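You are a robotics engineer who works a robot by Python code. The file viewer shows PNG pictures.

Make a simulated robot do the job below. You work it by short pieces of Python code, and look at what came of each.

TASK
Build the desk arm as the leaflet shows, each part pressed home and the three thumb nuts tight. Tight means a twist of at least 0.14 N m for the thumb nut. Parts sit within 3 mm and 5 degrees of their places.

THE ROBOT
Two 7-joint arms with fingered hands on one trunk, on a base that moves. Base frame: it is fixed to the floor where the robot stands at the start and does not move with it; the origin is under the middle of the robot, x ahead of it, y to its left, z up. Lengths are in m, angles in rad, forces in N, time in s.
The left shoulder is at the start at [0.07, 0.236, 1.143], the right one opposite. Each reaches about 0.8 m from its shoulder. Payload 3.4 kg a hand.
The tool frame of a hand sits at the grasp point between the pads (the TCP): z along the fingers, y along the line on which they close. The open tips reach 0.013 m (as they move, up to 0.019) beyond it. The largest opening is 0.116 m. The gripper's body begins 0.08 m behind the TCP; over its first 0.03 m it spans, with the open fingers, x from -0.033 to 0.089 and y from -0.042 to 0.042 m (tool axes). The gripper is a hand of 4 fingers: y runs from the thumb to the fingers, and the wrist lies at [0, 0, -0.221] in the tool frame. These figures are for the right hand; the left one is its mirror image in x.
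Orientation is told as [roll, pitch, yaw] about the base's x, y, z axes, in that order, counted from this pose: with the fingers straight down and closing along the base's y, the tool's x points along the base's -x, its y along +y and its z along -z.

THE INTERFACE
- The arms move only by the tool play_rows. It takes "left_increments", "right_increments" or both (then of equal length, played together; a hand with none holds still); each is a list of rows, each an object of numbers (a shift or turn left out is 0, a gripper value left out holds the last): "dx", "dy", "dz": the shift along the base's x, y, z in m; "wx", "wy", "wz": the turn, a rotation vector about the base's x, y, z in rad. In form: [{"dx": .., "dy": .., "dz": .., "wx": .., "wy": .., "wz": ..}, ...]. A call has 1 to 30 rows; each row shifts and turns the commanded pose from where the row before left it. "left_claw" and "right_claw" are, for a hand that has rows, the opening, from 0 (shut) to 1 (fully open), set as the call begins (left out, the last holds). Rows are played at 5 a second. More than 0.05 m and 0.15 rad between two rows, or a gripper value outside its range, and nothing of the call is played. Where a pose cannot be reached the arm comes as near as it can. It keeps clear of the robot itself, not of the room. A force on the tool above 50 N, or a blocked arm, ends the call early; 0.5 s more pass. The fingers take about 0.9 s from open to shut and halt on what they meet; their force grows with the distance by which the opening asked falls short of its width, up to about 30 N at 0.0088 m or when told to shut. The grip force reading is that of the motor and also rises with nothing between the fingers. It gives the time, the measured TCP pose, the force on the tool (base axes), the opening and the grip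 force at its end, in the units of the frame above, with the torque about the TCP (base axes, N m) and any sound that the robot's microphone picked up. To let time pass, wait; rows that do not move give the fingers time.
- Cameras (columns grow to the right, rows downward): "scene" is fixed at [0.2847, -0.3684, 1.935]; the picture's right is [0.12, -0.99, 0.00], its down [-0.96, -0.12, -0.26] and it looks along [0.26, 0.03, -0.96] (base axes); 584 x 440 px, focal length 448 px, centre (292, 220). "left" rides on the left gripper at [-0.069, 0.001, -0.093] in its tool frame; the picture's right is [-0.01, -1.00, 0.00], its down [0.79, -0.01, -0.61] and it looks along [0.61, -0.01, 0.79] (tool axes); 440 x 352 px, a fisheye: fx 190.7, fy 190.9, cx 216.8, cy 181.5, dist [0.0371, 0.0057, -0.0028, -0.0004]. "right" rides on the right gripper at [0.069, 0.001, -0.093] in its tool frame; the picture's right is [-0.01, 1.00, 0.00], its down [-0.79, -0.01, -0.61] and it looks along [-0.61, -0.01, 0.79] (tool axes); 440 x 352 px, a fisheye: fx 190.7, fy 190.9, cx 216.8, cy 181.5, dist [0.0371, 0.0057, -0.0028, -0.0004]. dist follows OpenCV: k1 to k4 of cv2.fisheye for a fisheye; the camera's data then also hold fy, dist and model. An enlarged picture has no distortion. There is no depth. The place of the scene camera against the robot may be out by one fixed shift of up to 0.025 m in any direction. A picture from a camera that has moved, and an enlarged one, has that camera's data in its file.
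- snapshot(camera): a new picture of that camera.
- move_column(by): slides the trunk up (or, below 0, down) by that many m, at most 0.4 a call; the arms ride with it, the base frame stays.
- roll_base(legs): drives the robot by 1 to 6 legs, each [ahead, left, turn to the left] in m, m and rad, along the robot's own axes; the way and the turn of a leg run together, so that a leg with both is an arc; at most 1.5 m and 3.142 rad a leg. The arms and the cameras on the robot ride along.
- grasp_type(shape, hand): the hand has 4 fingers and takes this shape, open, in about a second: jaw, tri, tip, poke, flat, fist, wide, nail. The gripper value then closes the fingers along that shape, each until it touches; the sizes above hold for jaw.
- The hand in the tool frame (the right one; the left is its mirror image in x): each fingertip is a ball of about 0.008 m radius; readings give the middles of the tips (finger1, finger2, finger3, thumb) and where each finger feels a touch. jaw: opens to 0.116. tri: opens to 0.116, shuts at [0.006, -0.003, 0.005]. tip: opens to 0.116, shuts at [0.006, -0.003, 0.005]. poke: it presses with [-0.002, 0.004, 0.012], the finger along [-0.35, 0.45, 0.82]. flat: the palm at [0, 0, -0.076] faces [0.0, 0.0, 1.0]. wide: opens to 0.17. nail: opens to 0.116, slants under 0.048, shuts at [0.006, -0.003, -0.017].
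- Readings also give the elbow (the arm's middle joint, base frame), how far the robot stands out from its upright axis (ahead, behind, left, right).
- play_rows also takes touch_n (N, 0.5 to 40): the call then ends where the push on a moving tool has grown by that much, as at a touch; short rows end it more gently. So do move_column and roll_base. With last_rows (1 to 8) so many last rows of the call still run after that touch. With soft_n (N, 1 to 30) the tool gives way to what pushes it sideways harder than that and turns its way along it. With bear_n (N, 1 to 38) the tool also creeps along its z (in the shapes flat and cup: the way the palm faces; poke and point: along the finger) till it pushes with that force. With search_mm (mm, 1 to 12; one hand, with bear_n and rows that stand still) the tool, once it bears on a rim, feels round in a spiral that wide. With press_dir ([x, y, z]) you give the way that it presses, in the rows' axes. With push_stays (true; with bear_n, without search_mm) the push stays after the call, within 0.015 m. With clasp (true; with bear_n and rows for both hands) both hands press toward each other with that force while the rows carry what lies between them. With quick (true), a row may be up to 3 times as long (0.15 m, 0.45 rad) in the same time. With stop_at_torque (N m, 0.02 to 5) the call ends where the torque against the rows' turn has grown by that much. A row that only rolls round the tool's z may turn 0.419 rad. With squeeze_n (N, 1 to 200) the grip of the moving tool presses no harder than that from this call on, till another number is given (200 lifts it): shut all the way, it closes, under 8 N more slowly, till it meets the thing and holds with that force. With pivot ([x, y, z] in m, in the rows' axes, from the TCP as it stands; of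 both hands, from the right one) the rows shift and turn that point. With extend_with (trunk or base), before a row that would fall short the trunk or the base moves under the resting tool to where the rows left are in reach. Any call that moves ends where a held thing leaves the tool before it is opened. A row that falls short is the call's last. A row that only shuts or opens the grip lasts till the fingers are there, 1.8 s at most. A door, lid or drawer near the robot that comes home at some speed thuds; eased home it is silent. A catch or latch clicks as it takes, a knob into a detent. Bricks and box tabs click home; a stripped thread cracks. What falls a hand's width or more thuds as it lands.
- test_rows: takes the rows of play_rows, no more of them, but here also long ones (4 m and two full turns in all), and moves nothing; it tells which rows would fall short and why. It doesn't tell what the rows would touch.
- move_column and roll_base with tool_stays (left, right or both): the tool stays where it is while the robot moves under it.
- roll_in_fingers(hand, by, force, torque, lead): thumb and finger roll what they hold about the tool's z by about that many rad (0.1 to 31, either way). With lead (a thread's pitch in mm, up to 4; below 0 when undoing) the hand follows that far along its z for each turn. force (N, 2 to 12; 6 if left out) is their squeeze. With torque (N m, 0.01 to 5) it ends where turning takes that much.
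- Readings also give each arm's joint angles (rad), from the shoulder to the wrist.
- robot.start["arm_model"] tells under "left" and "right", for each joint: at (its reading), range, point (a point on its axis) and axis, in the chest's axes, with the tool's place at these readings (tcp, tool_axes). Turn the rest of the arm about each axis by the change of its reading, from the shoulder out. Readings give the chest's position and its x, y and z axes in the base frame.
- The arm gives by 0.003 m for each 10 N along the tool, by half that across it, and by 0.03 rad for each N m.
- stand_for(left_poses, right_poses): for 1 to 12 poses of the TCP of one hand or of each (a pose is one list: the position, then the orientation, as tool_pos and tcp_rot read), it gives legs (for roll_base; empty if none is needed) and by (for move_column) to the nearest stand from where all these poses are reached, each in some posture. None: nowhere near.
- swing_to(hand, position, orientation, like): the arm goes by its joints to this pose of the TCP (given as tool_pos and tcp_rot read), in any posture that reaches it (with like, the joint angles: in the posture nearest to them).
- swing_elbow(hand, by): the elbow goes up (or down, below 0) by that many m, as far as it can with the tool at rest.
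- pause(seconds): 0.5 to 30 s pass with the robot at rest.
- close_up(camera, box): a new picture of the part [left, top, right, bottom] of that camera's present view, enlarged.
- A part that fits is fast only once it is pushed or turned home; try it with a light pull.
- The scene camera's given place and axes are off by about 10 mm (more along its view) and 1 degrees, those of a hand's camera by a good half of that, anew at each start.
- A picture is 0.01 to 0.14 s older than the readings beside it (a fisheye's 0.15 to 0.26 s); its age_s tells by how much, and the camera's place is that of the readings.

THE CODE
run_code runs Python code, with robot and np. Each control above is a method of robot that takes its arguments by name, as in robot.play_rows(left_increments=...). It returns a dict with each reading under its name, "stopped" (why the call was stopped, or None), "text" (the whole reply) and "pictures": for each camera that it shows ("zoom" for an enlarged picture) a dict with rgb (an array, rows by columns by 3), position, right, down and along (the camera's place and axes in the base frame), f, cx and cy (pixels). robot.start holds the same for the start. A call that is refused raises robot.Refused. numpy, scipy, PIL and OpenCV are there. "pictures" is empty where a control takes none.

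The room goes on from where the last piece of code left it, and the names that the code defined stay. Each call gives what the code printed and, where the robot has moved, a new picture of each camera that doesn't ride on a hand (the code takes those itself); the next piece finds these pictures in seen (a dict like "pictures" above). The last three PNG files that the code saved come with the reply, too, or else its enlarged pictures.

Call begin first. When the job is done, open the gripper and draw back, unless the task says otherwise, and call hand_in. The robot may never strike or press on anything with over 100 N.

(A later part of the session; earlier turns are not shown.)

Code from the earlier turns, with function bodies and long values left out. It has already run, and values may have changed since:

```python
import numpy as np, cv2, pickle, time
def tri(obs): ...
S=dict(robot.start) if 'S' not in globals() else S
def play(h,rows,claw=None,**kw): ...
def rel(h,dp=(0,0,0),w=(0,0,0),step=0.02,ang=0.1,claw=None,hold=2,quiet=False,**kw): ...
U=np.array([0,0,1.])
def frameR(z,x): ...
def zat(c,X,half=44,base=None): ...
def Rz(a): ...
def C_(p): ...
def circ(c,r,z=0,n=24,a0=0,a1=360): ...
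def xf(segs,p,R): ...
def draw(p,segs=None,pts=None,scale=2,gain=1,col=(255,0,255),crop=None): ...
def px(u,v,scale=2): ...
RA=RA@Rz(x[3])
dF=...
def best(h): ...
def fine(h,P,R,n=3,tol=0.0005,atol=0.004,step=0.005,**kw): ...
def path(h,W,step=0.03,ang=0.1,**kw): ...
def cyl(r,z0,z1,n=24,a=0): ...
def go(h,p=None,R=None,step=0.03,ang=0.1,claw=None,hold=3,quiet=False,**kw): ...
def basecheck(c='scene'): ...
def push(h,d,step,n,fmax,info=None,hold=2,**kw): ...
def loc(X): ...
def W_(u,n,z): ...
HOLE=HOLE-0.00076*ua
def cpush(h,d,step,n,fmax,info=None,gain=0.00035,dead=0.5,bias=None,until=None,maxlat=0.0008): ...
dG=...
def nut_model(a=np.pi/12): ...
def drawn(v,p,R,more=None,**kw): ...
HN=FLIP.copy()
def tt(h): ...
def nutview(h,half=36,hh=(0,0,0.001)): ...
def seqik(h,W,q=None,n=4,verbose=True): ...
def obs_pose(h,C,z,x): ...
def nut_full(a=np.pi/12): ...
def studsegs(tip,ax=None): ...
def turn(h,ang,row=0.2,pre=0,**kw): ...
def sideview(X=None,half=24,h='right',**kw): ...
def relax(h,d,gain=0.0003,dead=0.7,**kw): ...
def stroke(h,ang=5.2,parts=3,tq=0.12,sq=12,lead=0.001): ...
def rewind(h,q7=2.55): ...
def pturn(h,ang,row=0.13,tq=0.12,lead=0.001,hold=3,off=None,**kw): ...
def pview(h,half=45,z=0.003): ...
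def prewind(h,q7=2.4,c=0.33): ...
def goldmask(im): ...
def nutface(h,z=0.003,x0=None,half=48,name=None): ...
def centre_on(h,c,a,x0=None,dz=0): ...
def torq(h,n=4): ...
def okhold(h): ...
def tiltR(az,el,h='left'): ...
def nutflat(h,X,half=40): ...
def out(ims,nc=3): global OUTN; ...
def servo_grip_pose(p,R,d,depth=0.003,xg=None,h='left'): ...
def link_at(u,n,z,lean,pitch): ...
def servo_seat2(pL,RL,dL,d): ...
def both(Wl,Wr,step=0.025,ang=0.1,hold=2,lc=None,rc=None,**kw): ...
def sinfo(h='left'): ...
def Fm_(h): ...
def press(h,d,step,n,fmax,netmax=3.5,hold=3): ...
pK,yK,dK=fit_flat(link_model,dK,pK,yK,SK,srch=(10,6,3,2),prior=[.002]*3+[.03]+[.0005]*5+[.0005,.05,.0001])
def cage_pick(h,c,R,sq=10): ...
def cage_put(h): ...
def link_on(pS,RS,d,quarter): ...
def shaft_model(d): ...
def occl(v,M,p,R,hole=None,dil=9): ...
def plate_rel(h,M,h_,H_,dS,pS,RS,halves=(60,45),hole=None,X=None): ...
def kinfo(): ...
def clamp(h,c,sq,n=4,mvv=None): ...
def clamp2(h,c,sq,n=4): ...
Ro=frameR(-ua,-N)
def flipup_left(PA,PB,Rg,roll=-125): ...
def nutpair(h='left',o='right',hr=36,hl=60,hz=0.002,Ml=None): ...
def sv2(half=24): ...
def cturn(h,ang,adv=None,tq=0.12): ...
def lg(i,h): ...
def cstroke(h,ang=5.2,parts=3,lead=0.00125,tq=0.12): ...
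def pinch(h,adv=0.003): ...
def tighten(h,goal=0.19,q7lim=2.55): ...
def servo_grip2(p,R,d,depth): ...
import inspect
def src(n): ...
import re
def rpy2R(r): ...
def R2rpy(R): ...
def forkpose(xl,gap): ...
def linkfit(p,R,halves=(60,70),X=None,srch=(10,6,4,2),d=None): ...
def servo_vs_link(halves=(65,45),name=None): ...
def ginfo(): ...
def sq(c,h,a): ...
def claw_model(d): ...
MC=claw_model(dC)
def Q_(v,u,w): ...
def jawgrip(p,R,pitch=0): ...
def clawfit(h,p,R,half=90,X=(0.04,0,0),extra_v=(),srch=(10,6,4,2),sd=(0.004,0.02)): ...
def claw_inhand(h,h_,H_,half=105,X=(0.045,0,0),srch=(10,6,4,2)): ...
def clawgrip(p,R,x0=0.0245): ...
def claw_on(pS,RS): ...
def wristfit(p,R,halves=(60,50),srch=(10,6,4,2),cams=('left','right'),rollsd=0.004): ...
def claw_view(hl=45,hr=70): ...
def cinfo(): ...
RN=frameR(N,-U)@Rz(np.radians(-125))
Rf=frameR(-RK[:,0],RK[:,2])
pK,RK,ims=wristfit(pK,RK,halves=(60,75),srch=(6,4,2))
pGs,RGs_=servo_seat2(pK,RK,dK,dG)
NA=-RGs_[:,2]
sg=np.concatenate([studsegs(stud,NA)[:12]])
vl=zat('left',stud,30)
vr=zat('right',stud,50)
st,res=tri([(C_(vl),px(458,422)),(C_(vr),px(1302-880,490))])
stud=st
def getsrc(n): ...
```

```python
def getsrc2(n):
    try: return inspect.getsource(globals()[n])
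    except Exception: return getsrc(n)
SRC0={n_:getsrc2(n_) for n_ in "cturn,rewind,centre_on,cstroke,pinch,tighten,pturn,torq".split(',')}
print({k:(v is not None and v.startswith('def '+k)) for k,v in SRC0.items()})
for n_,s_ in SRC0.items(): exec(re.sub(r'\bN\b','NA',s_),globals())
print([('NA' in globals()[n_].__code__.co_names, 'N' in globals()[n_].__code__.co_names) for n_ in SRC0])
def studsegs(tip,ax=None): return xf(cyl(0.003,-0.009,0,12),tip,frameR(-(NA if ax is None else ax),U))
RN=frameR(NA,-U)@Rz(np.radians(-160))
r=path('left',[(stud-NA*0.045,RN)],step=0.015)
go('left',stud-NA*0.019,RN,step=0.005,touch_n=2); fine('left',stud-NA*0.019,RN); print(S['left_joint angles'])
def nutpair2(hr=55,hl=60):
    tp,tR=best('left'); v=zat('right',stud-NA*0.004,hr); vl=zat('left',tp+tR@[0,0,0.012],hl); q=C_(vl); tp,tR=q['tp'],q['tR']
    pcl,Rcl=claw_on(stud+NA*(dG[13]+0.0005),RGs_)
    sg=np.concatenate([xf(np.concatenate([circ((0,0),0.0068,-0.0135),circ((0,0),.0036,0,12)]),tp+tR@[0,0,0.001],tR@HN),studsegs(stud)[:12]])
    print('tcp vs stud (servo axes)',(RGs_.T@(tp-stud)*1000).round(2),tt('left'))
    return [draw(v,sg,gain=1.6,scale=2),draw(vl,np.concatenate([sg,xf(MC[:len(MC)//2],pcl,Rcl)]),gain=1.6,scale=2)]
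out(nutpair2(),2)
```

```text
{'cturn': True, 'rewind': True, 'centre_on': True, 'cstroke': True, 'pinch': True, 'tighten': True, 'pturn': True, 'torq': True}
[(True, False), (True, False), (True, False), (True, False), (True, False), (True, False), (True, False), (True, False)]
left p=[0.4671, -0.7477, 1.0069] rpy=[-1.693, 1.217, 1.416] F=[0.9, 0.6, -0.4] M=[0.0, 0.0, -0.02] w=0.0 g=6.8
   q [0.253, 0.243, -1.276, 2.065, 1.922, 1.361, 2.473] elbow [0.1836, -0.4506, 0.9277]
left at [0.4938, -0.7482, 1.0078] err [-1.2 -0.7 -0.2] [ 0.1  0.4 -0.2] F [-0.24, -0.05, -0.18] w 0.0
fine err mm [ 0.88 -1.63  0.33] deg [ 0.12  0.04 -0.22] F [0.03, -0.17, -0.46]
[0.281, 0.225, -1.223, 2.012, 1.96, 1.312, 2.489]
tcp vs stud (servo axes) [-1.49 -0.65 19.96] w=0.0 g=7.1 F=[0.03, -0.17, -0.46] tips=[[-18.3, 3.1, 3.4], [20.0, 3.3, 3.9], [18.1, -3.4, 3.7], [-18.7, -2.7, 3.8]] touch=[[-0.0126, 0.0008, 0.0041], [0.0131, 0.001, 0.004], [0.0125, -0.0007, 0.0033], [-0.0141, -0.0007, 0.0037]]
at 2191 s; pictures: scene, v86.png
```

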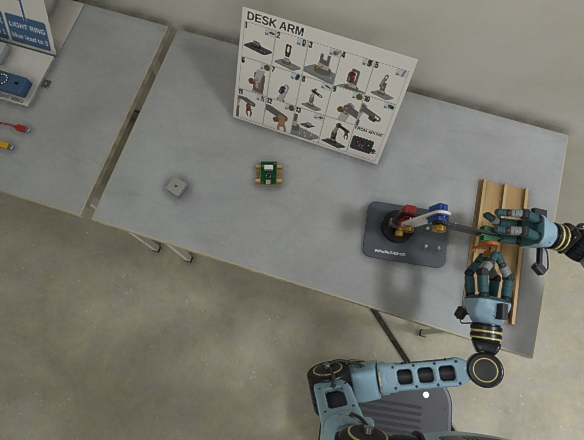

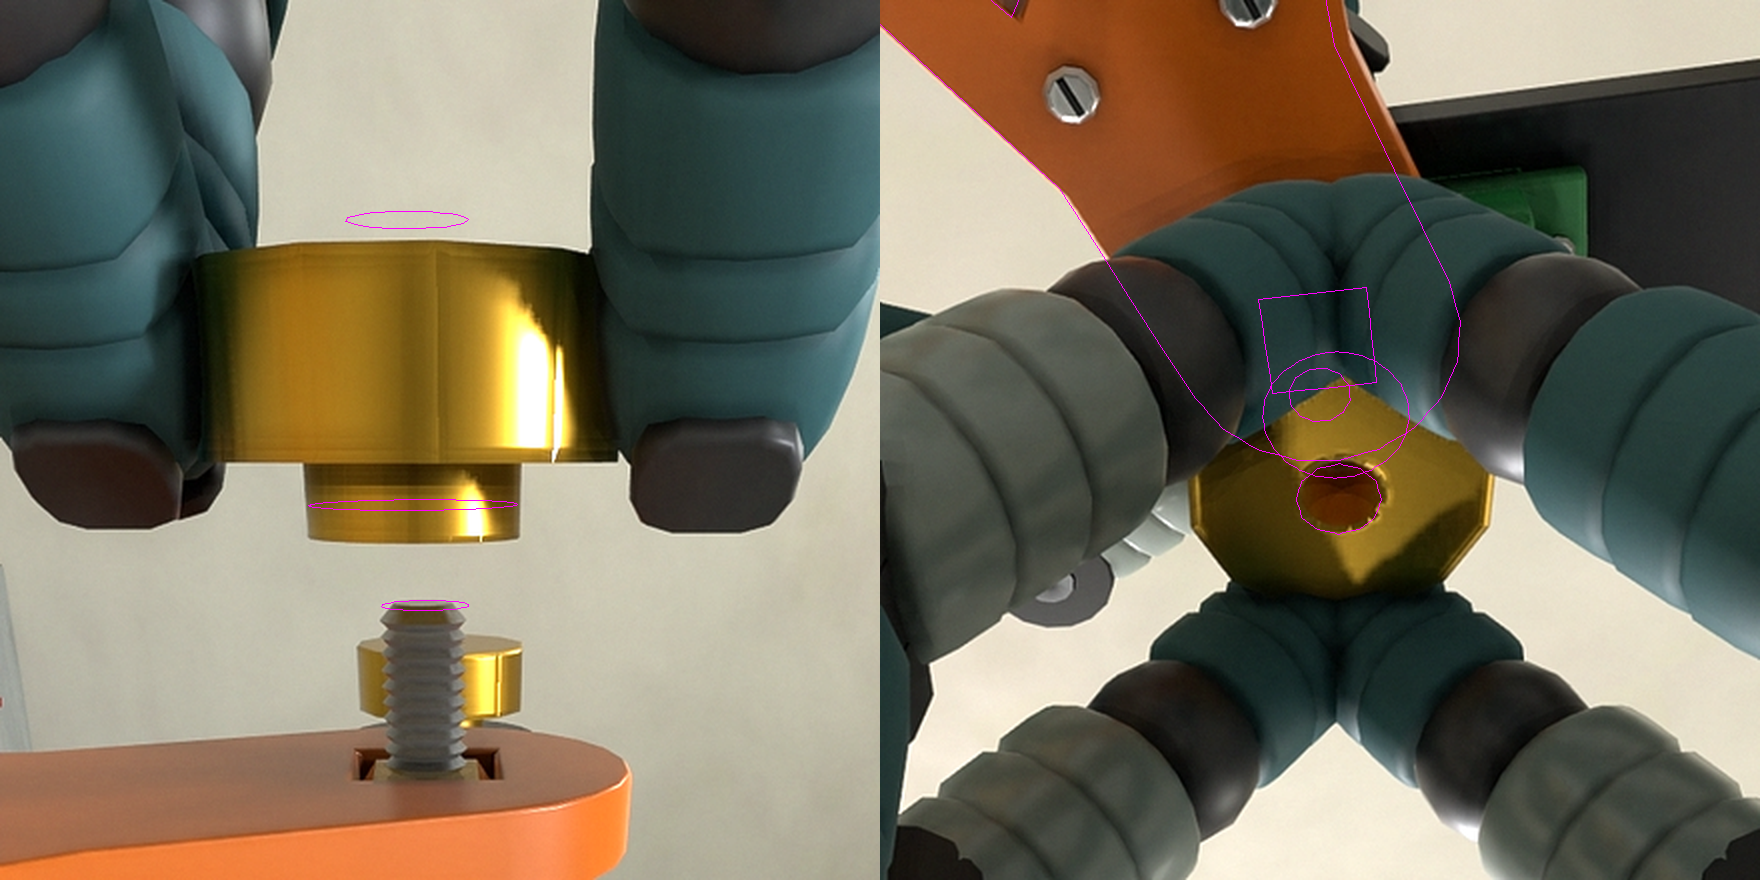

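```python
def ninfo(): return (RGs_.T@(best('left')[0]-stud)*1000).round(1)
for i in range(3):
    e=RGs_.T@(best('left')[0]-stud); e[2]-=0.0185; e[1]+=0.0001
    if np.hypot(e[0],e[1])<0.0004: break
    rel('left',-RGs_@e*0.85,hold=3,quiet=True); print(ninfo())
ims=nutpair2()
cpush('left',NA,0.001,9,1.2,info=ninfo)
ims+=nutpair2(); out(ims,2)
```

```text
[ 1.4 -0.9 18.5]
[ 1.3  0.2 17.9]
[-0.7  1.1 17.7]
tcp vs stud (servo axes) [-0.74  1.08 17.7 ] w=0.0 g=6.5 F=[-0.35, 0.04, -0.26] tips=[[-18.3, 3.1, 3.4], [20.0, 3.3, 3.9], [19.0, -2.4, 5.1], [-18.7, -2.7, 3.8]] touch=[[-0.0125, 0.0017, 0.0036], [0.013, 0.0013, 0.0046], [0.0135, -0.0012, 0.0039], [-0.014, -0.001, 0.0032]]
   0 [-0.8 -0.3 17.4] F [ 0.1 -0.3 -0. ] M [-0.04 -0.01  0.02]
   1 [-1.2  0.5 15.9] F [-0.2  0.1 -0.4] M [0.03 0.04 0.01]
   2 [-1.3 -1.2 15.1] F [ 0.   0.  -0.3] M [-0.    0.01 -0.02]
   3 [-1.1 -0.1 13.7] F [ 0.2  0.1 -0.2] M [-0.03 -0.01  0.02]
   4 [-1.5 -0.  12.7] F [ 0.1 -0.1 -0.3] M [ 0.04  0.04 -0.01]
   5 [-0.6 -0.7 12.8] F [-0.  -0.2 -0. ] M [ 0.03 -0.01  0.  ]
   6 [-1.5 -0.3 12.3] F [ 0.1 -0.1 -0.1] M [-0.02 -0.   -0.01]
   7 [-1.9  0.6 10.4] F [ 0.8  1.1 -0.2] M [ 0.03  0.   -0.01]
   8 [-1.7  0.2  9.6] F [ 0.7 -0.4 -0.3] M [ 0.01 -0.03  0.04]
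tcp vs stud (servo axes) [-1.66  0.24  9.61] w=0.0 g=6.7 F=[-0.46, -0.68, -0.34] tips=[[-19.1, 4.5, 3.8], [20.0, 3.3, 3.9], [19.2, -3.9, 5.3], [-18.7, -3.2, 4.4]] touch=[[-0.013, 0.0008, 0.0052], [0.0127, 0.0009, 0.0048], [0.0131, -0.0018, 0.0057], [-0.0133, 0.0002, 0.0034]]
at 2207 s; pictures: scene, v87.png
```

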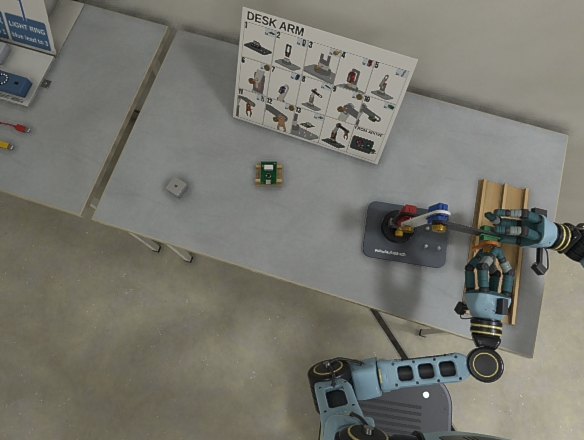

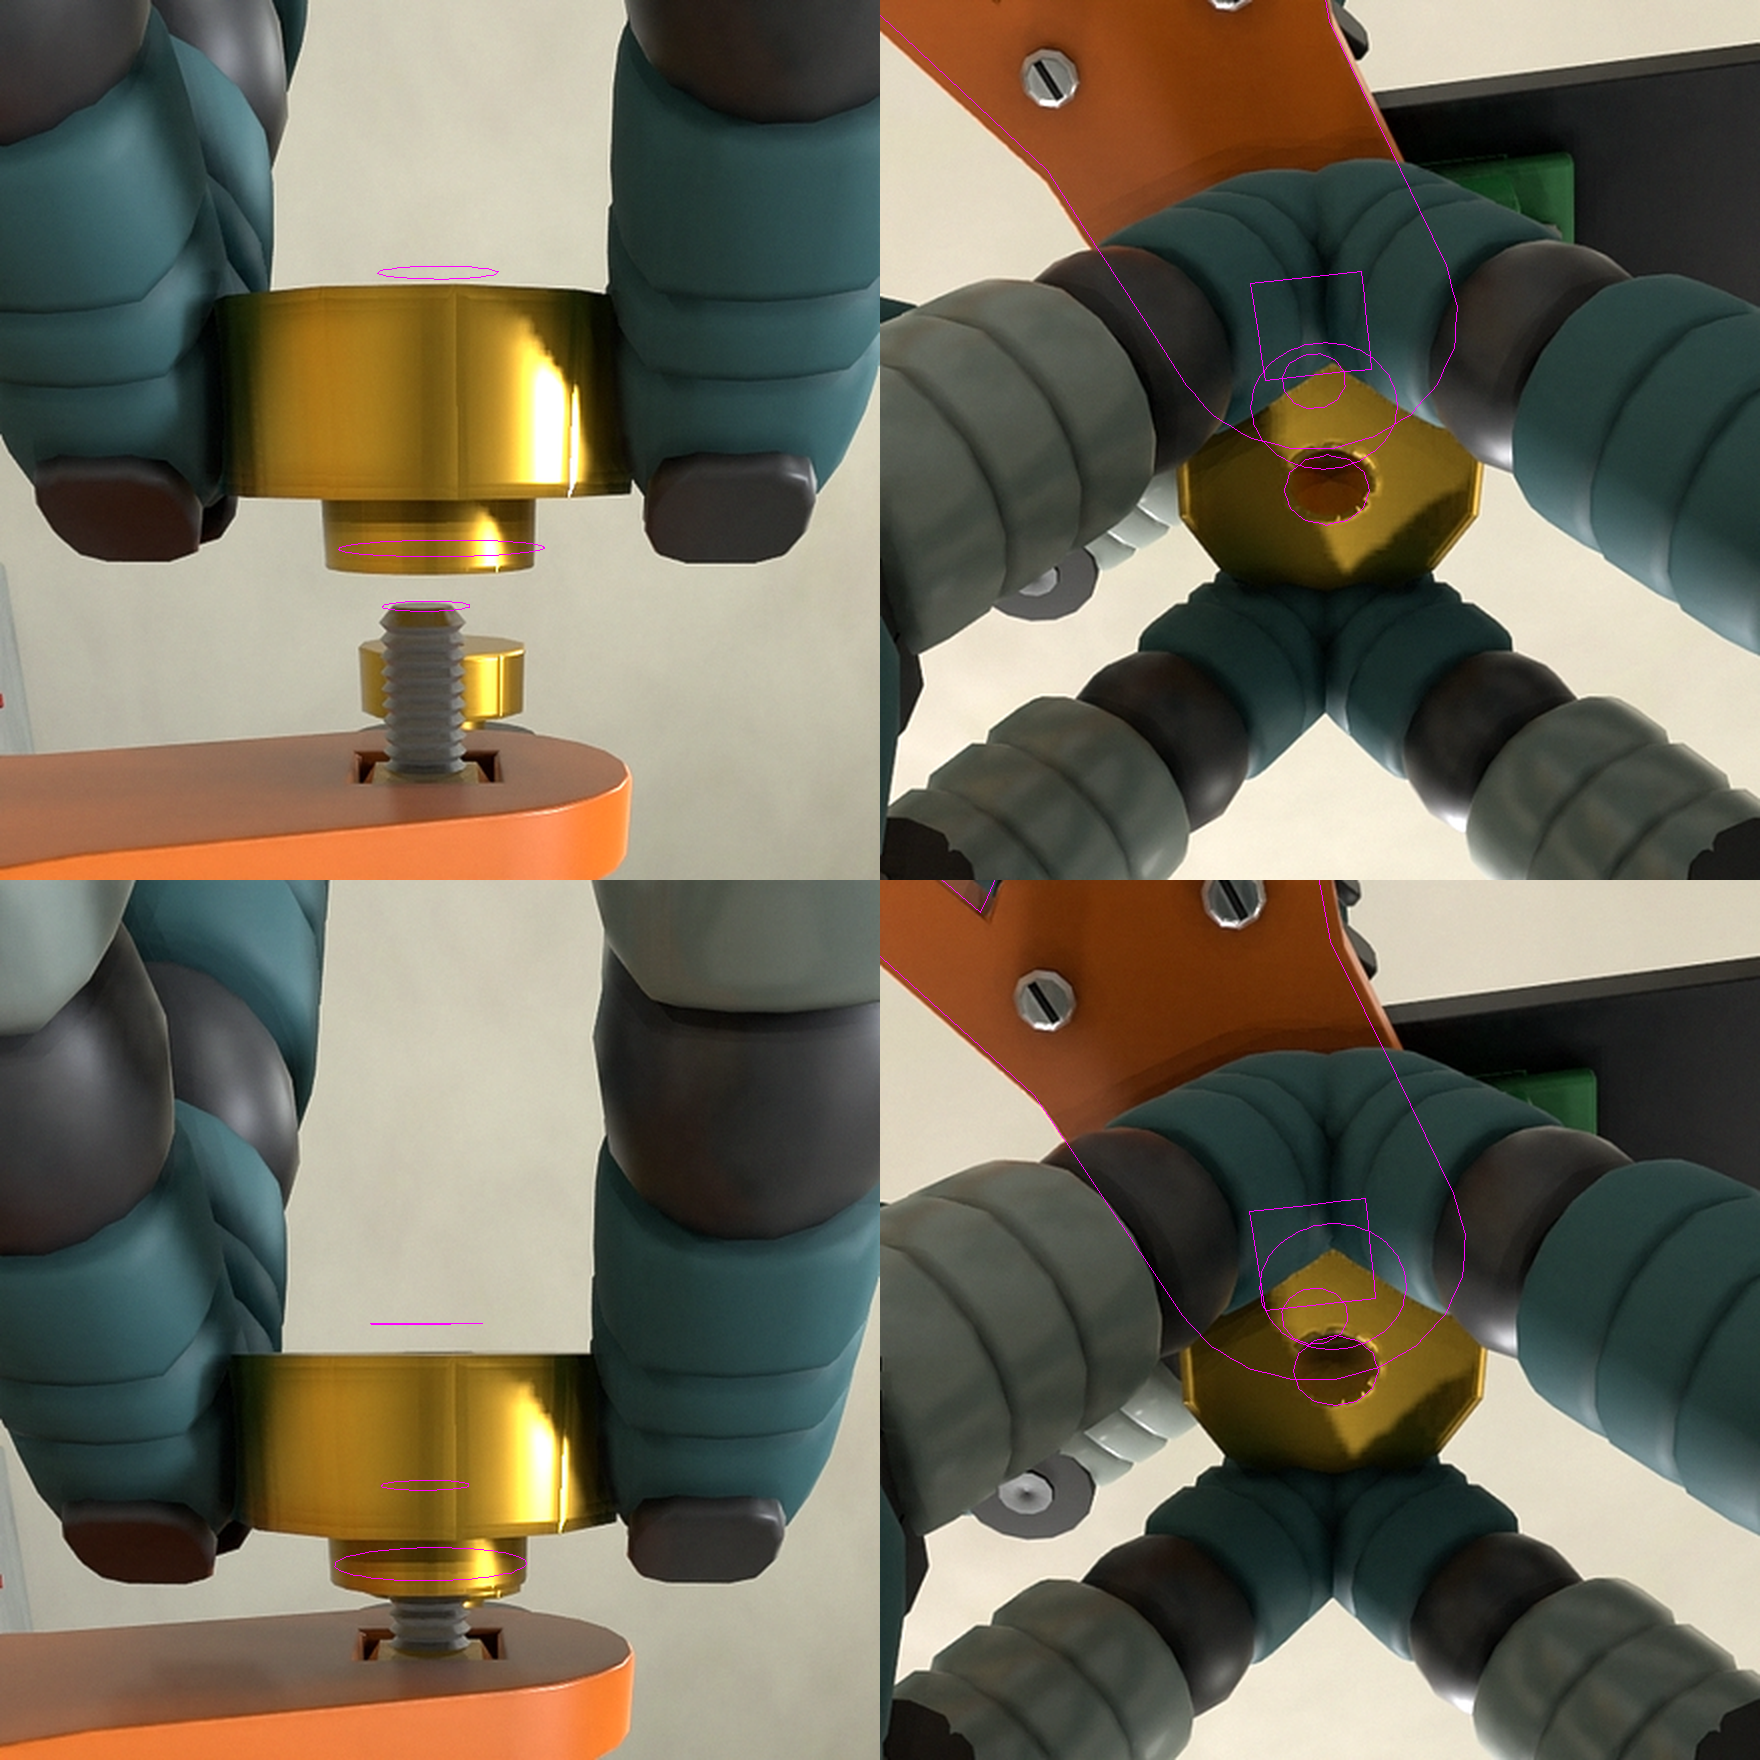

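```python
cpush('left',NA,0.0006,4,1.0,info=ninfo)
def side(hr=50): return draw(zat('right',stud+NA*0.002,hr),gain=1.6,scale=1.4)
ims=[side()]
for i in range(3):
    r=cturn('left',1.65,adv=0.00033); 
    if r['stopped'] or np.linalg.norm(Fm_('left'))>4: break
    relax('left',NA)
print(ninfo(),tt('left')); ims+=[side(),nutview('left')[1]]; out(ims,3)
```

```text
0 [-1.4 -0.2  9.6] F [ 1.1 -0.5  0.5] M [0. 0. 0.]
   1 [-0.1 -0.1  9.1] F [ 1.2 -1.5  1.8] M [ 0.03 -0.01 -0.01]
   2 [-0.2  0.2  9.1] F [ 0.3 -1.1 -0. ] M [0.02 0.01 0.01]
  q7 0.946 at [157.  -85.4 166.6] F [ 0.3 -0.3 -0.8] M [-0.01  0.01 -0.07]
  q7 -0.539 at [156.9 -85.4 166.6] F [-0.3 -0.6 -1.5] M [-0.02 -0.02 -0.01]
  q7 -2.192 at [157.2 -85.3 165.7] F [-0.2 -0.3 -0.1] M [-0.04 -0.01  0.  ]
[-0.5 -0.2  9.1] w=0.0 g=7.4 F=[-0.32, 0.26, -0.15] tips=[[-18.9, 5.8, 5.9], [17.9, 1.8, 4.3], [18.4, -5.8, 6.1], [-18.9, -0.7, 4.0]] touch=None
at 2219 s; pictures: scene, v88.png
```

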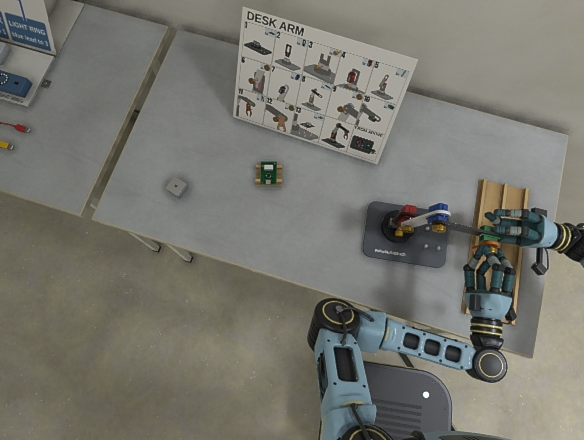

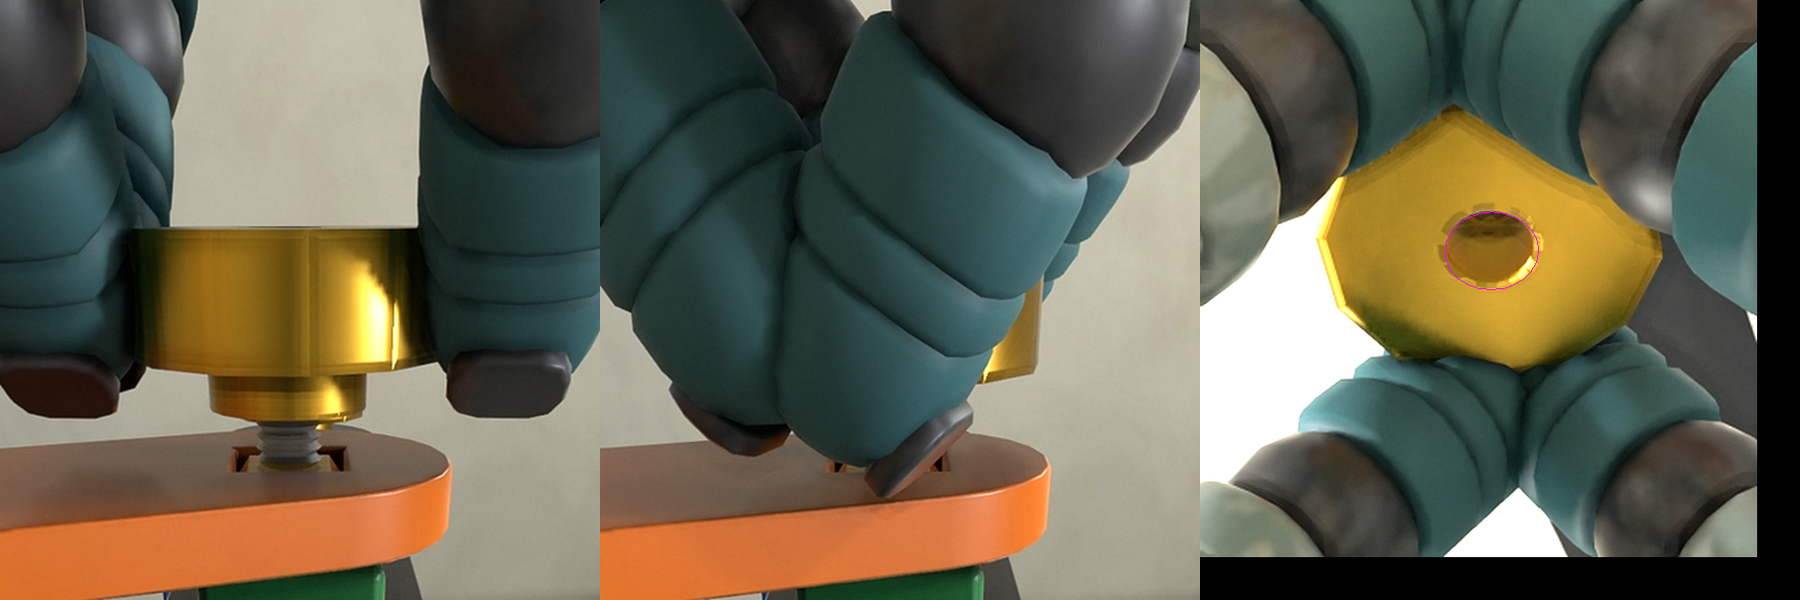

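```python
rewind('left',2.5); print(S['left_joint angles'],ninfo())
c_,a_,I=nutface('left',0.003,x0=0)
out([side(),I],2)
```

```text
[0.117, 0.138, -1.063, 1.993, 1.871, 1.126, 2.164] [-0.3 -0.1  8.6]
nut at tool x,y 0.68 -0.76 flat angle -9.0
at 2224 s; pictures: scene, v89.png
```

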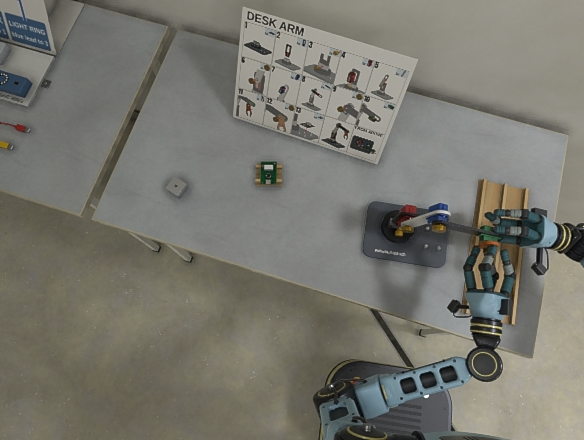

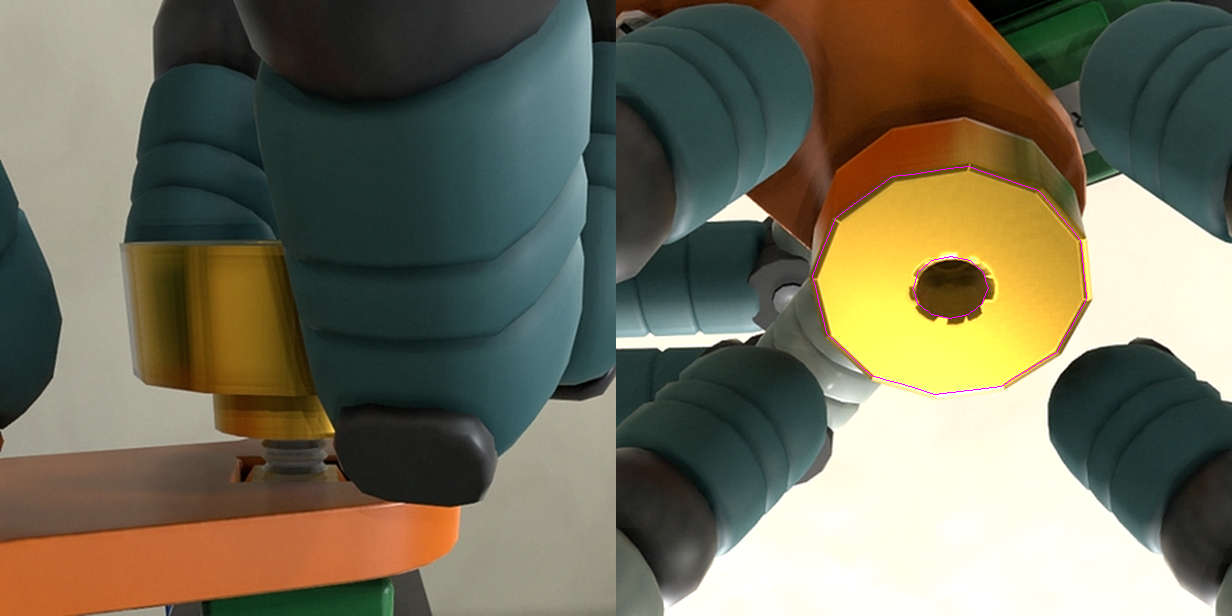

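```python
ims=[]
for k_ in range(2):
    c_,a_,I=nutface('left',0.003,x0=0); centre_on('left',c_,a_,x0=0,dz=-0.0003)
    ok=cstroke('left',ang=4.7,parts=3,lead=0.001)
    print(ok,ninfo())
    if not ok: break
    rewind('left',2.75); ims.append(side())
out(ims+[side()],3)
```

```text
nut at tool x,y 0.69 -0.76 flat angle -9.0
  q7 0.808 at [157.2 -84.8 167. ] F [-1.7  0.1  0.2] M [ 0.01 -0.03  0.02]
  q7 -0.658 at [156.6 -86.2 166.6] F [-0.   0.2  0.1] M [-0.01 -0.01 -0.01]
  q7 -2.07 at [156.1 -84.8 167.1] F [-0.4 -0.7  0. ] M [ 0.   -0.01 -0.02]
True [-1.9  0.9  8.6]
nut at tool x,y -1.13 0.2 flat angle -9.0
  q7 1.082 at [156.5 -85.9 167.3] F [ 0.1 -0.3 -0.2] M [-0.03 -0.03  0.  ]
  q7 -0.41 at [156.6 -85.9 166.9] F [-0.4  0.5  0. ] M [-0.01 -0.    0.01]
  q7 -1.843 at [156.3 -86.1 166.9] F [ 0.5 -0.1  0.1] M [ 0.02 -0.04 -0.03]
True [-1.6  0.8  9.9]
at 2258 s; pictures: scene, v90.png
```

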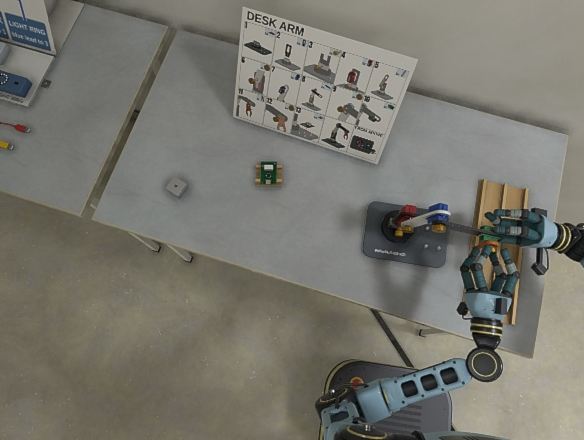

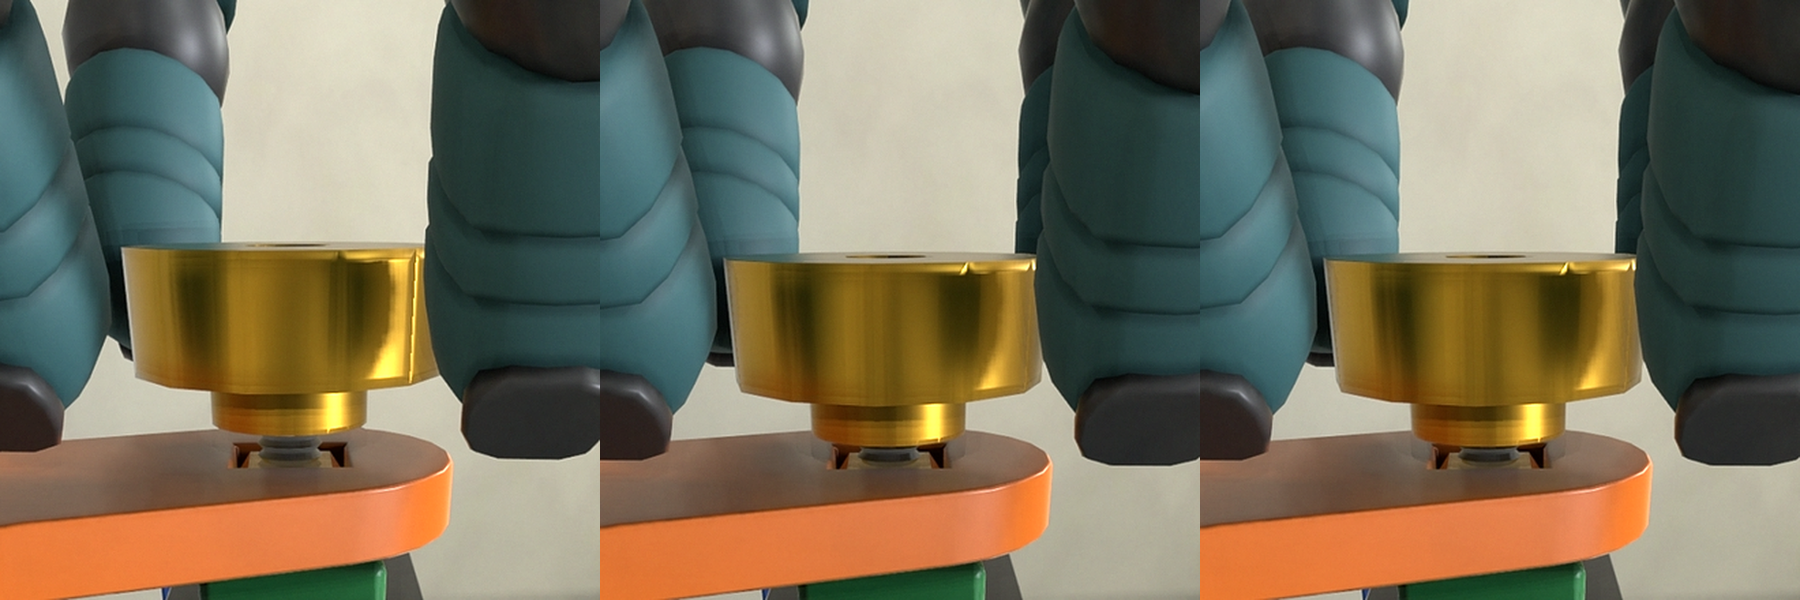

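```python
ims=[]
for k_ in range(3):
    c_,a_,I=nutface('left',0.004,x0=0); centre_on('left',c_,a_,x0=0,dz=0.0)
    ok=cstroke('left',ang=4.7,parts=4,lead=0.001,tq=0.10)
    print(ok,ninfo(),tt('left'))
    Mz=np.dot(NA,S['left_moment'])
    rewind('left',2.75); ims.append(side())
    if not ok or Mz<-0.08: break
out(ims,3)
```

```text
nut at tool x,y -0.34 0.14 flat angle 13.5
  q7 1.119 at [157.2 -84.7 165.4] F [0.3 0.1 0.2] M [ 0.   -0.02 -0.01]
  q7 0.007 at [157.8 -86.3 166.6] F [0. 0. 0.] M [-0.01 -0.03 -0.01]
  q7 -1.079 at [156.9 -86.2 165.1] F [ 0.2 -0.5  0.4] M [ 0.   -0.02 -0.06]
  q7 -2.147 at [156.4 -86.3 165.2] F [ 0.2 -0.9  0.7] M [-0.02 -0.04  0.01]
True [-1.2 -0.8 10.1] w=0.0003 g=11.5 F=[-0.87, -0.2, 0.69] tips=[[-18.9, 7.8, 5.7], [18.7, 0.4, 1.7], [19.1, -6.4, 4.4], [-19.1, -0.1, 1.8]] touch=None
nut at tool x,y 0.2 0.48 flat angle 7.5
  q7 1.182 at [157.  -83.5 165.2] F [ 0.3 -0.2  0.1] M [-0.03 -0.04  0.  ]
  q7 0.066 at [156.6 -84.8 165.2] F [-0.4  1.1  0.1] M [-0.02 -0.06  0.02]
  q7 -1.028 at [157.7 -85.6 165.4] F [-0.8  1.8 -0.4] M [-0.01 -0.03  0.  ]
  q7 -2.096 at [157.  -85.1 166.3] F [-1.1  0.7  0.1] M [ 0.02 -0.01 -0.02]
True [-0.8  0.4  8.9] w=0.0001 g=12.0 F=[1.46, 1.01, 0.44] tips=[[-18.6, 5.7, 4.7], [18.6, 4.8, 4.7], [18.9, -6.3, 4.1], [-19.2, -6.1, 2.8]] touch=None
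nut at tool x,y -0.85 -0.63 flat angle 12.0
  q7 1.112 at [156.5 -85.  165.5] F [1.3 0.4 0.3] M [ 0.   -0.03 -0.04]
  q7 0.005 at [156.7 -85.  164.7] F [-1.3 -1.4  0.2] M [ 0.03 -0.01  0.01]
  q7 -1.093 at [157.2 -86.  166.6] F [ 0.6 -3.4  1.2] M [ 0.01 -0.03 -0.03]
  q7 -2.149 at [155.5 -86.5 165. ] F [ 2.1 -2.5 -0.1] M [ 0.02 -0.05 -0.05]
True [-1.9 -1.1 10.2] w=0.0002 g=12.6 F=[-2.6, -1.8, -0.1] tips=[[-19.2, 6.5, 4.5], [19.0, 2.8, 2.2], [19.1, -5.2, 4.4], [-19.3, 0.4, 2.0]] touch=None
at 2315 s; pictures: scene, v91.png
```

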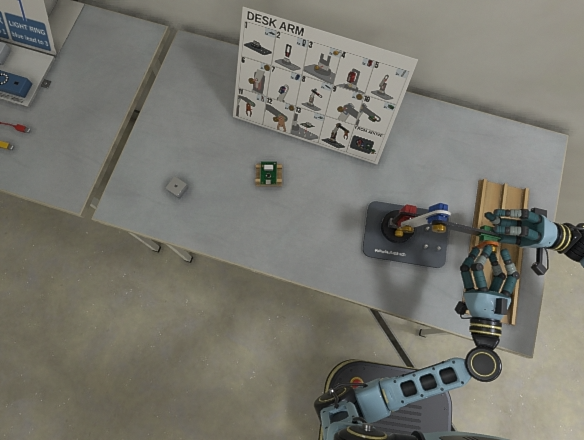

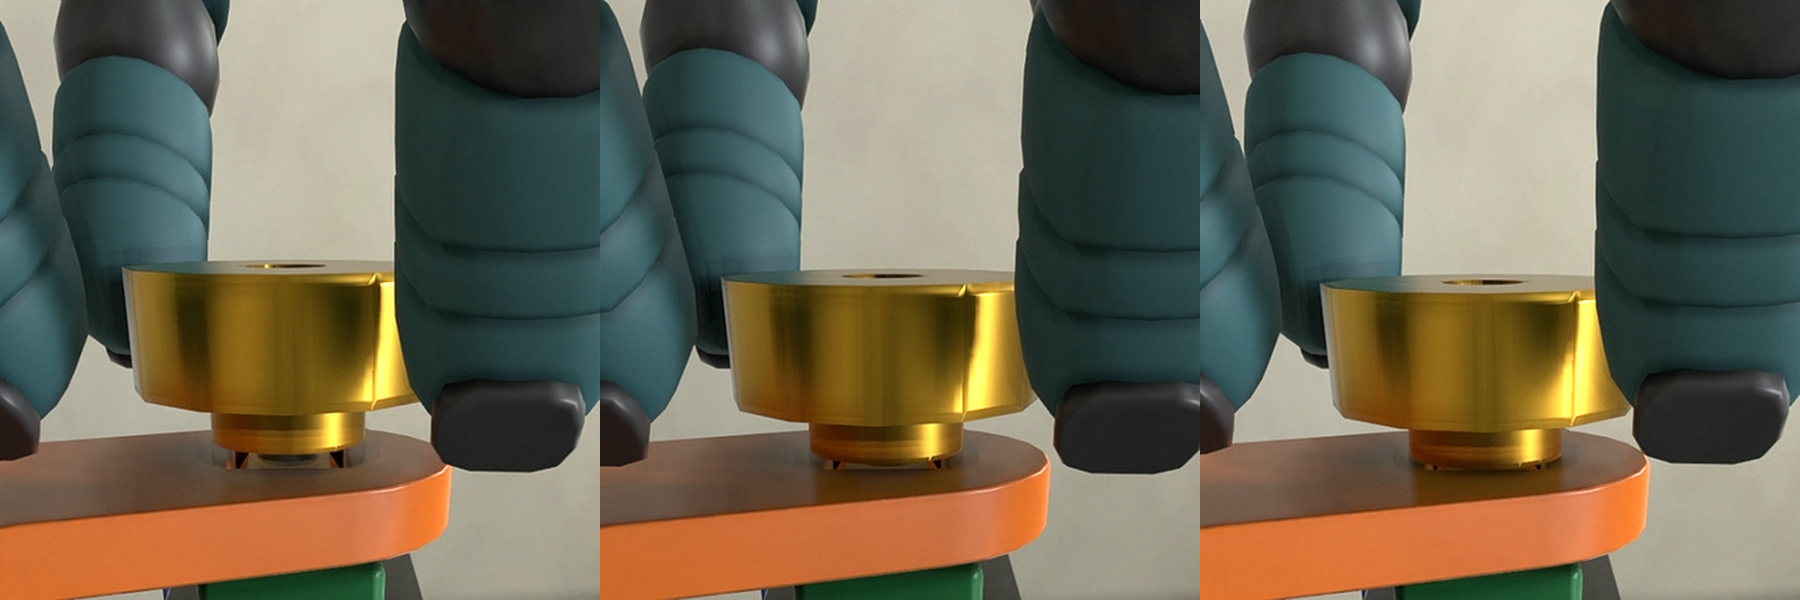

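```python
play('left',[{}]*4,0.33)
c_,a_,I=nutface('left',0.0068,x0=0); ims=[I]
z0=ninfo()[2]
centre_on('left',c_,a_,dz=(z0-7.3)/1000); print(ninfo(),S['left_joint angles'])
c_,a_,I=nutface('left',(ninfo()[2]-3.5)/1000); ims.append(I)
centre_on('left',c_,a_); c_,a_,I=nutface('left',(ninfo()[2]-3.5)/1000); ims.append(I)
print(ninfo()); ims.append(side(70)); out(ims,2)
```

```text
nut at tool x,y 1.28 0.13 flat angle 7.5
[ 3.4 19.3  8.3] [0.103, 0.077, -1.042, 2.009, 1.881, 1.112, 2.238]
nut at tool x,y -19.16 0.14 flat angle 1.5
nut at tool x,y -19.03 0.28 flat angle -1.5
[ 4.6 18.7  8.2]
at 2320 s; pictures: scene, v92.png
```

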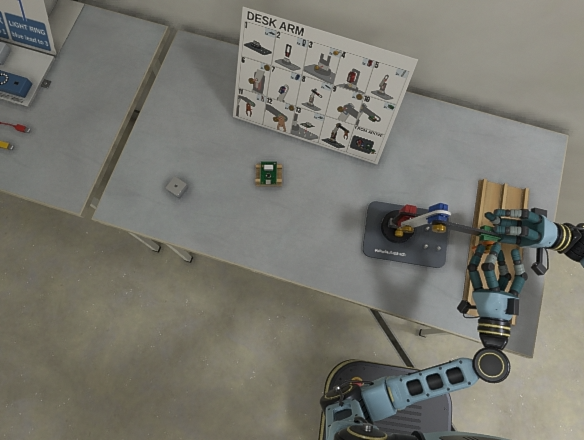

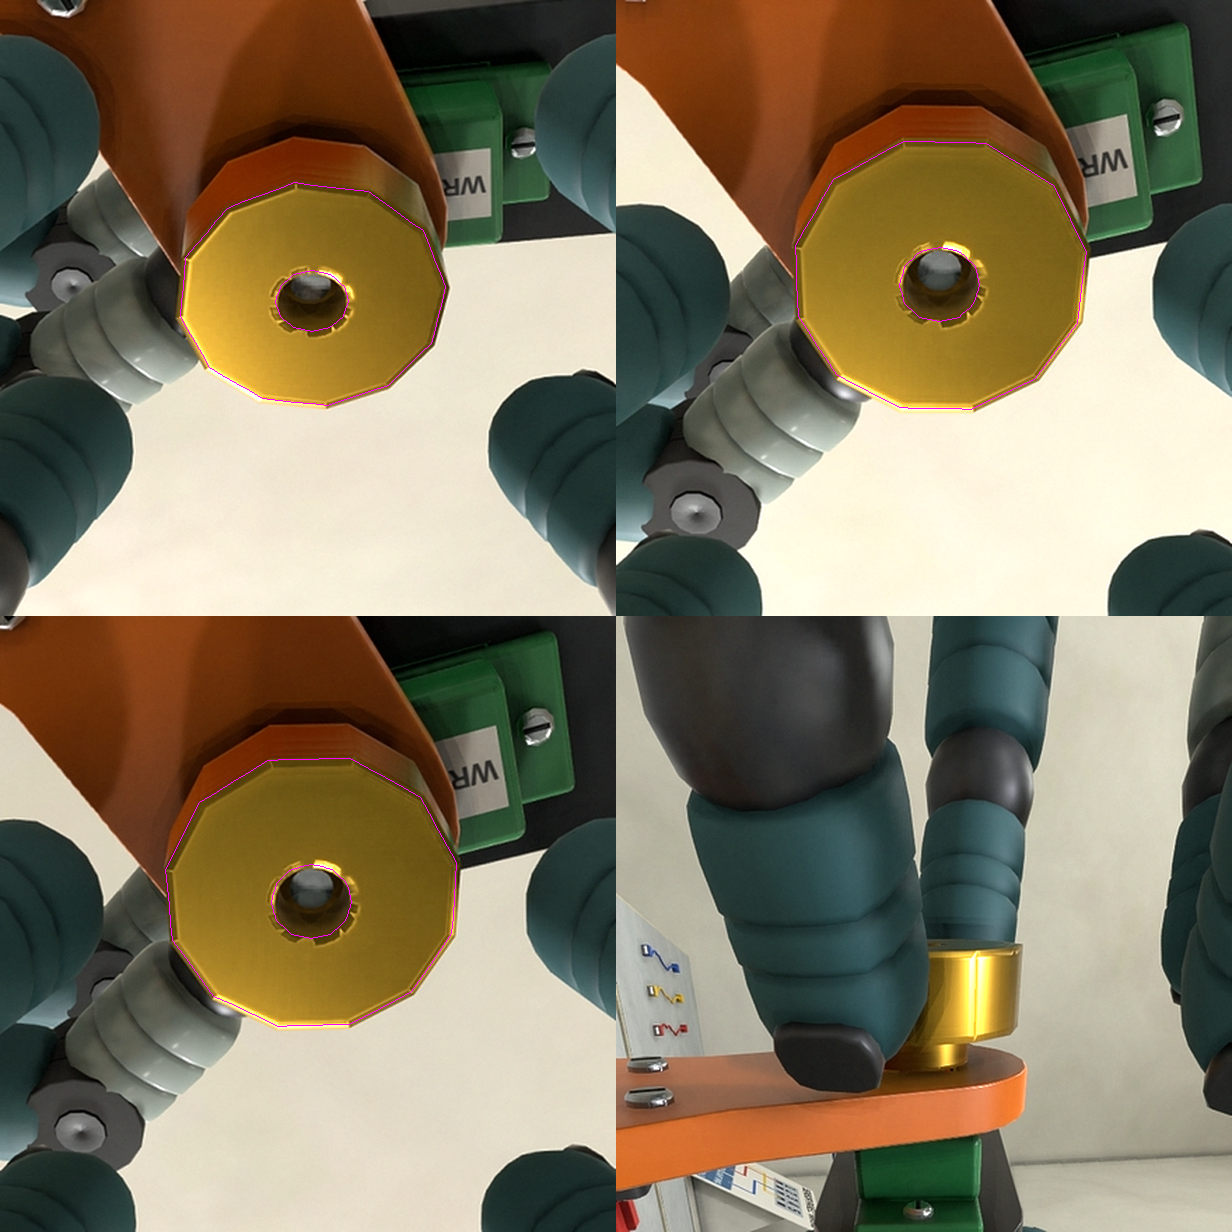

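```python
rel('left',NA*0.0018,hold=3,quiet=True); print(ninfo())
pinch('left',adv=0.0003); ims=[pview('left'),side(70)]
print(tighten('left',goal=0.2,q7lim=0.6)); print(tt('left')); print(tt('right'))
ims+=[pview('left'),side(70)]; out(ims,2)
```

```text
[ 3.1 19.   5.5]
w=0.019 g=20.0 F=[0.52, -0.12, -0.27] tips=[[-19.1, 18.0, 4.1], [20.2, 5.7, 0.0], [19.4, -4.4, -0.3], [-19.8, -17.7, 3.9]] touch=[[-0.0195, 0.0133, 0.0035], None, None, [-0.0186, -0.0116, 0.0048]]
  q7 1.92 axis at [156.7 -82.2 166.4] F [ 1.6  0.5 -0.1] M about nut [-0.03  -0.119 -0.032] w 0.019 stopped in row 5 (left hand): the torque grew by the amount asked; the commanded pose is now the measured one
   torque [-0.15 -0.17 -0.16] mean -0.160
  q7 1.808 axis at [156.5 -82.5 166.7] F [-0.1  0.2 -0. ] M about nut [-0.06  -0.273 -0.017] w 0.0186
   torque [-0.26 -0.28 -0.23] mean -0.255
   torque [-0.25 -0.27 -0.26 -0.28 -0.27] mean -0.267
tight
w=0.0181 g=19.8 F=[-0.2, -0.03, 0.09] tips=[[-19.1, 18.0, 4.1], [20.2, 5.7, 0.0], [19.4, -4.4, -0.3], [-18.9, -17.4, 4.2]] touch=[[-0.0197, 0.0134, 0.0042], None, None, [-0.018, -0.0131, 0.0042]]
w=0.0163 g=0.3 F=[0.96, -0.12, 0.17] tips=[[19.1, 17.0, 4.6], [-19.1, 14.9, 3.5], [-18.9, -14.0, 4.0], [18.5, -16.2, 5.0]] touch=[[0.0241, 0.0124, 0.0036], None, None, [0.0206, -0.0104, 0.0052]]
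at 2339 s; pictures: scene, v93.png
```

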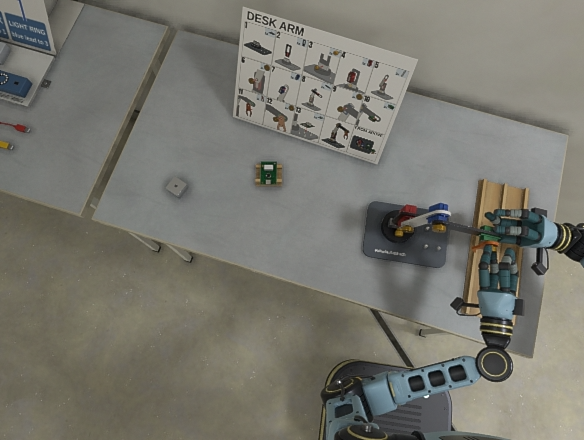

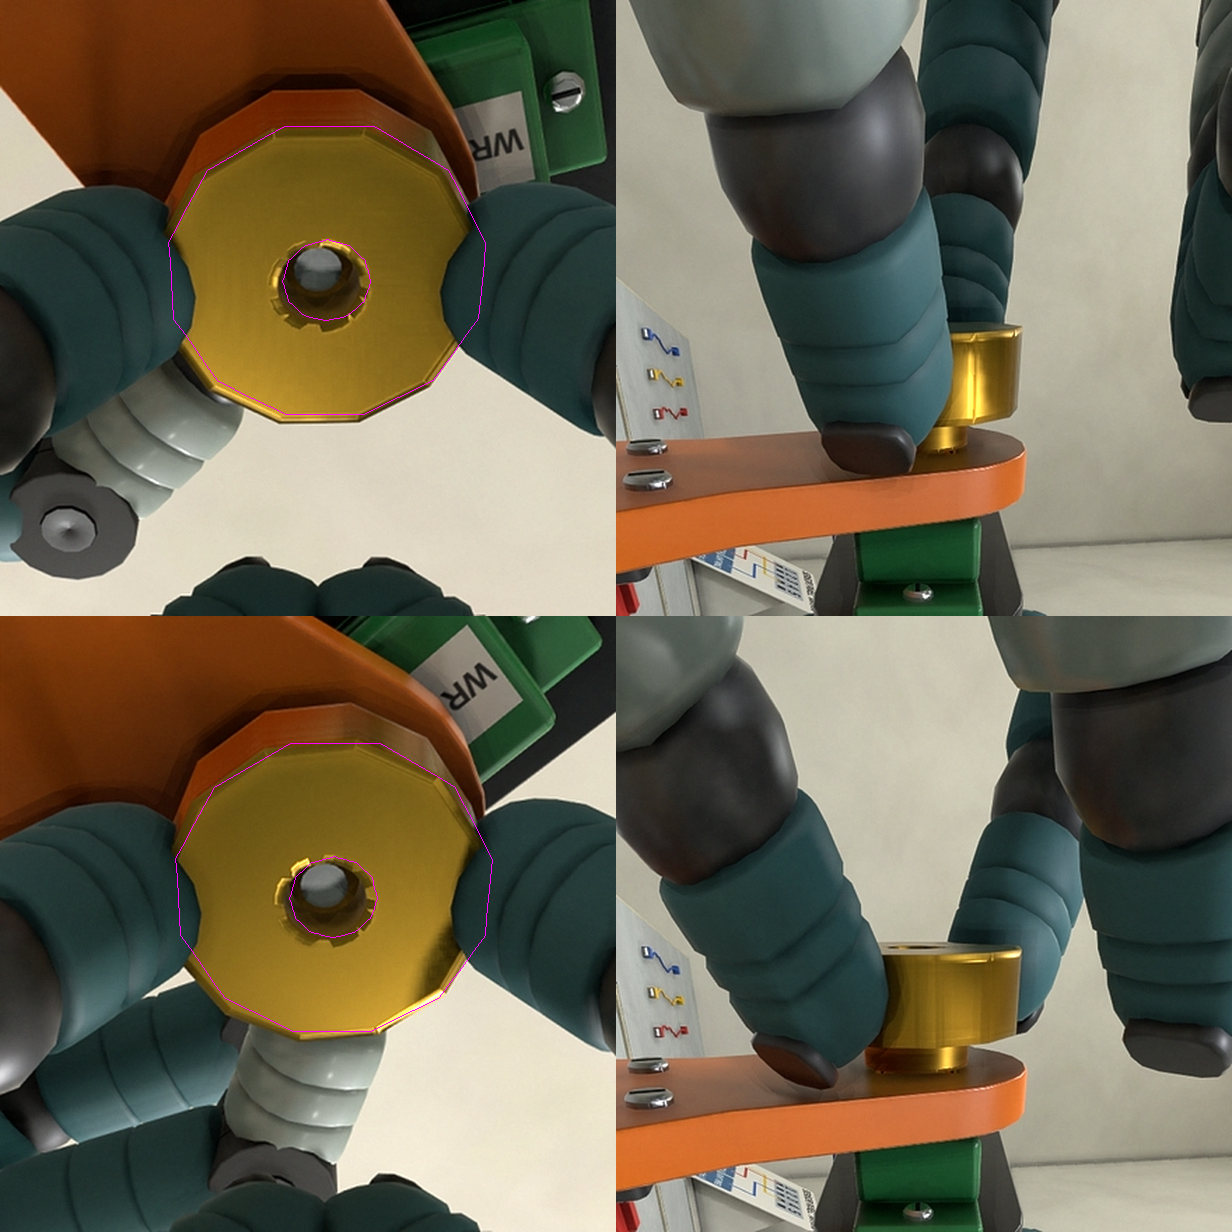

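```python
r=play('left',[{}]*5,0.33); print(tt('left'))
rel('left',-NA*0.035,step=0.007,quiet=True)
ims=[side(40)]
r=play('right',[{}]*4,0.26); rel('right',-RK[:,2]*0.004,step=0.002,quiet=True); rel('right',RK[:,0]*0.075,step=0.012)
r=path('right',[(W_(250,-5,150),Ro)])
pK,RK,im2=wristfit(pK,RK,halves=(75,55),srch=(8,5,3,2))
ims+=im2+[draw(zat('right',W_(0,-5,5),22),gain=1.6,scale=1.8)]
out(ims,2); basecheck()
```

```text
w=0.0399 g=0.1 F=[-0.24, -0.05, -0.24] tips=[[-18.4, 28.1, 4.8], [18.9, 27.3, 3.9], [19.1, -26.7, 4.6], [-19.0, -28.5, 3.7]] touch=None
right p=[0.5715, -0.8293, 0.9938] rpy=[1.809, -0.045, -0.043] F=[-0.18, -0.32, -0.22] M=[-0.03, 0.01, -0.02] w=0.0308 g=0.0
right p=[0.5779, -0.8456, 0.991] rpy=[1.568, -0.003, -0.046] F=[0.1, 0.4, -0.2] M=[0.03, 0.02, 0.03] w=0.0308 g=0.1
   q [1.236, 0.763, -1.679, 1.096, 0.087, 1.223, 1.129] elbow [0.295, -1.1328, 1.1191]
efit n=487/2784 med|r|=1.16px inl=0.47
shaft [158.  -57.1 167. ] [[0.976, 0.22, 0.006], [0.016, -0.043, -0.999], [-0.219, 0.975, -0.045]]
base shift [array([-1. , -0.1]), array([-0.9, -0.1]), array([-0.8, -0.1])]
at 2348 s; pictures: scene, v94.png
```

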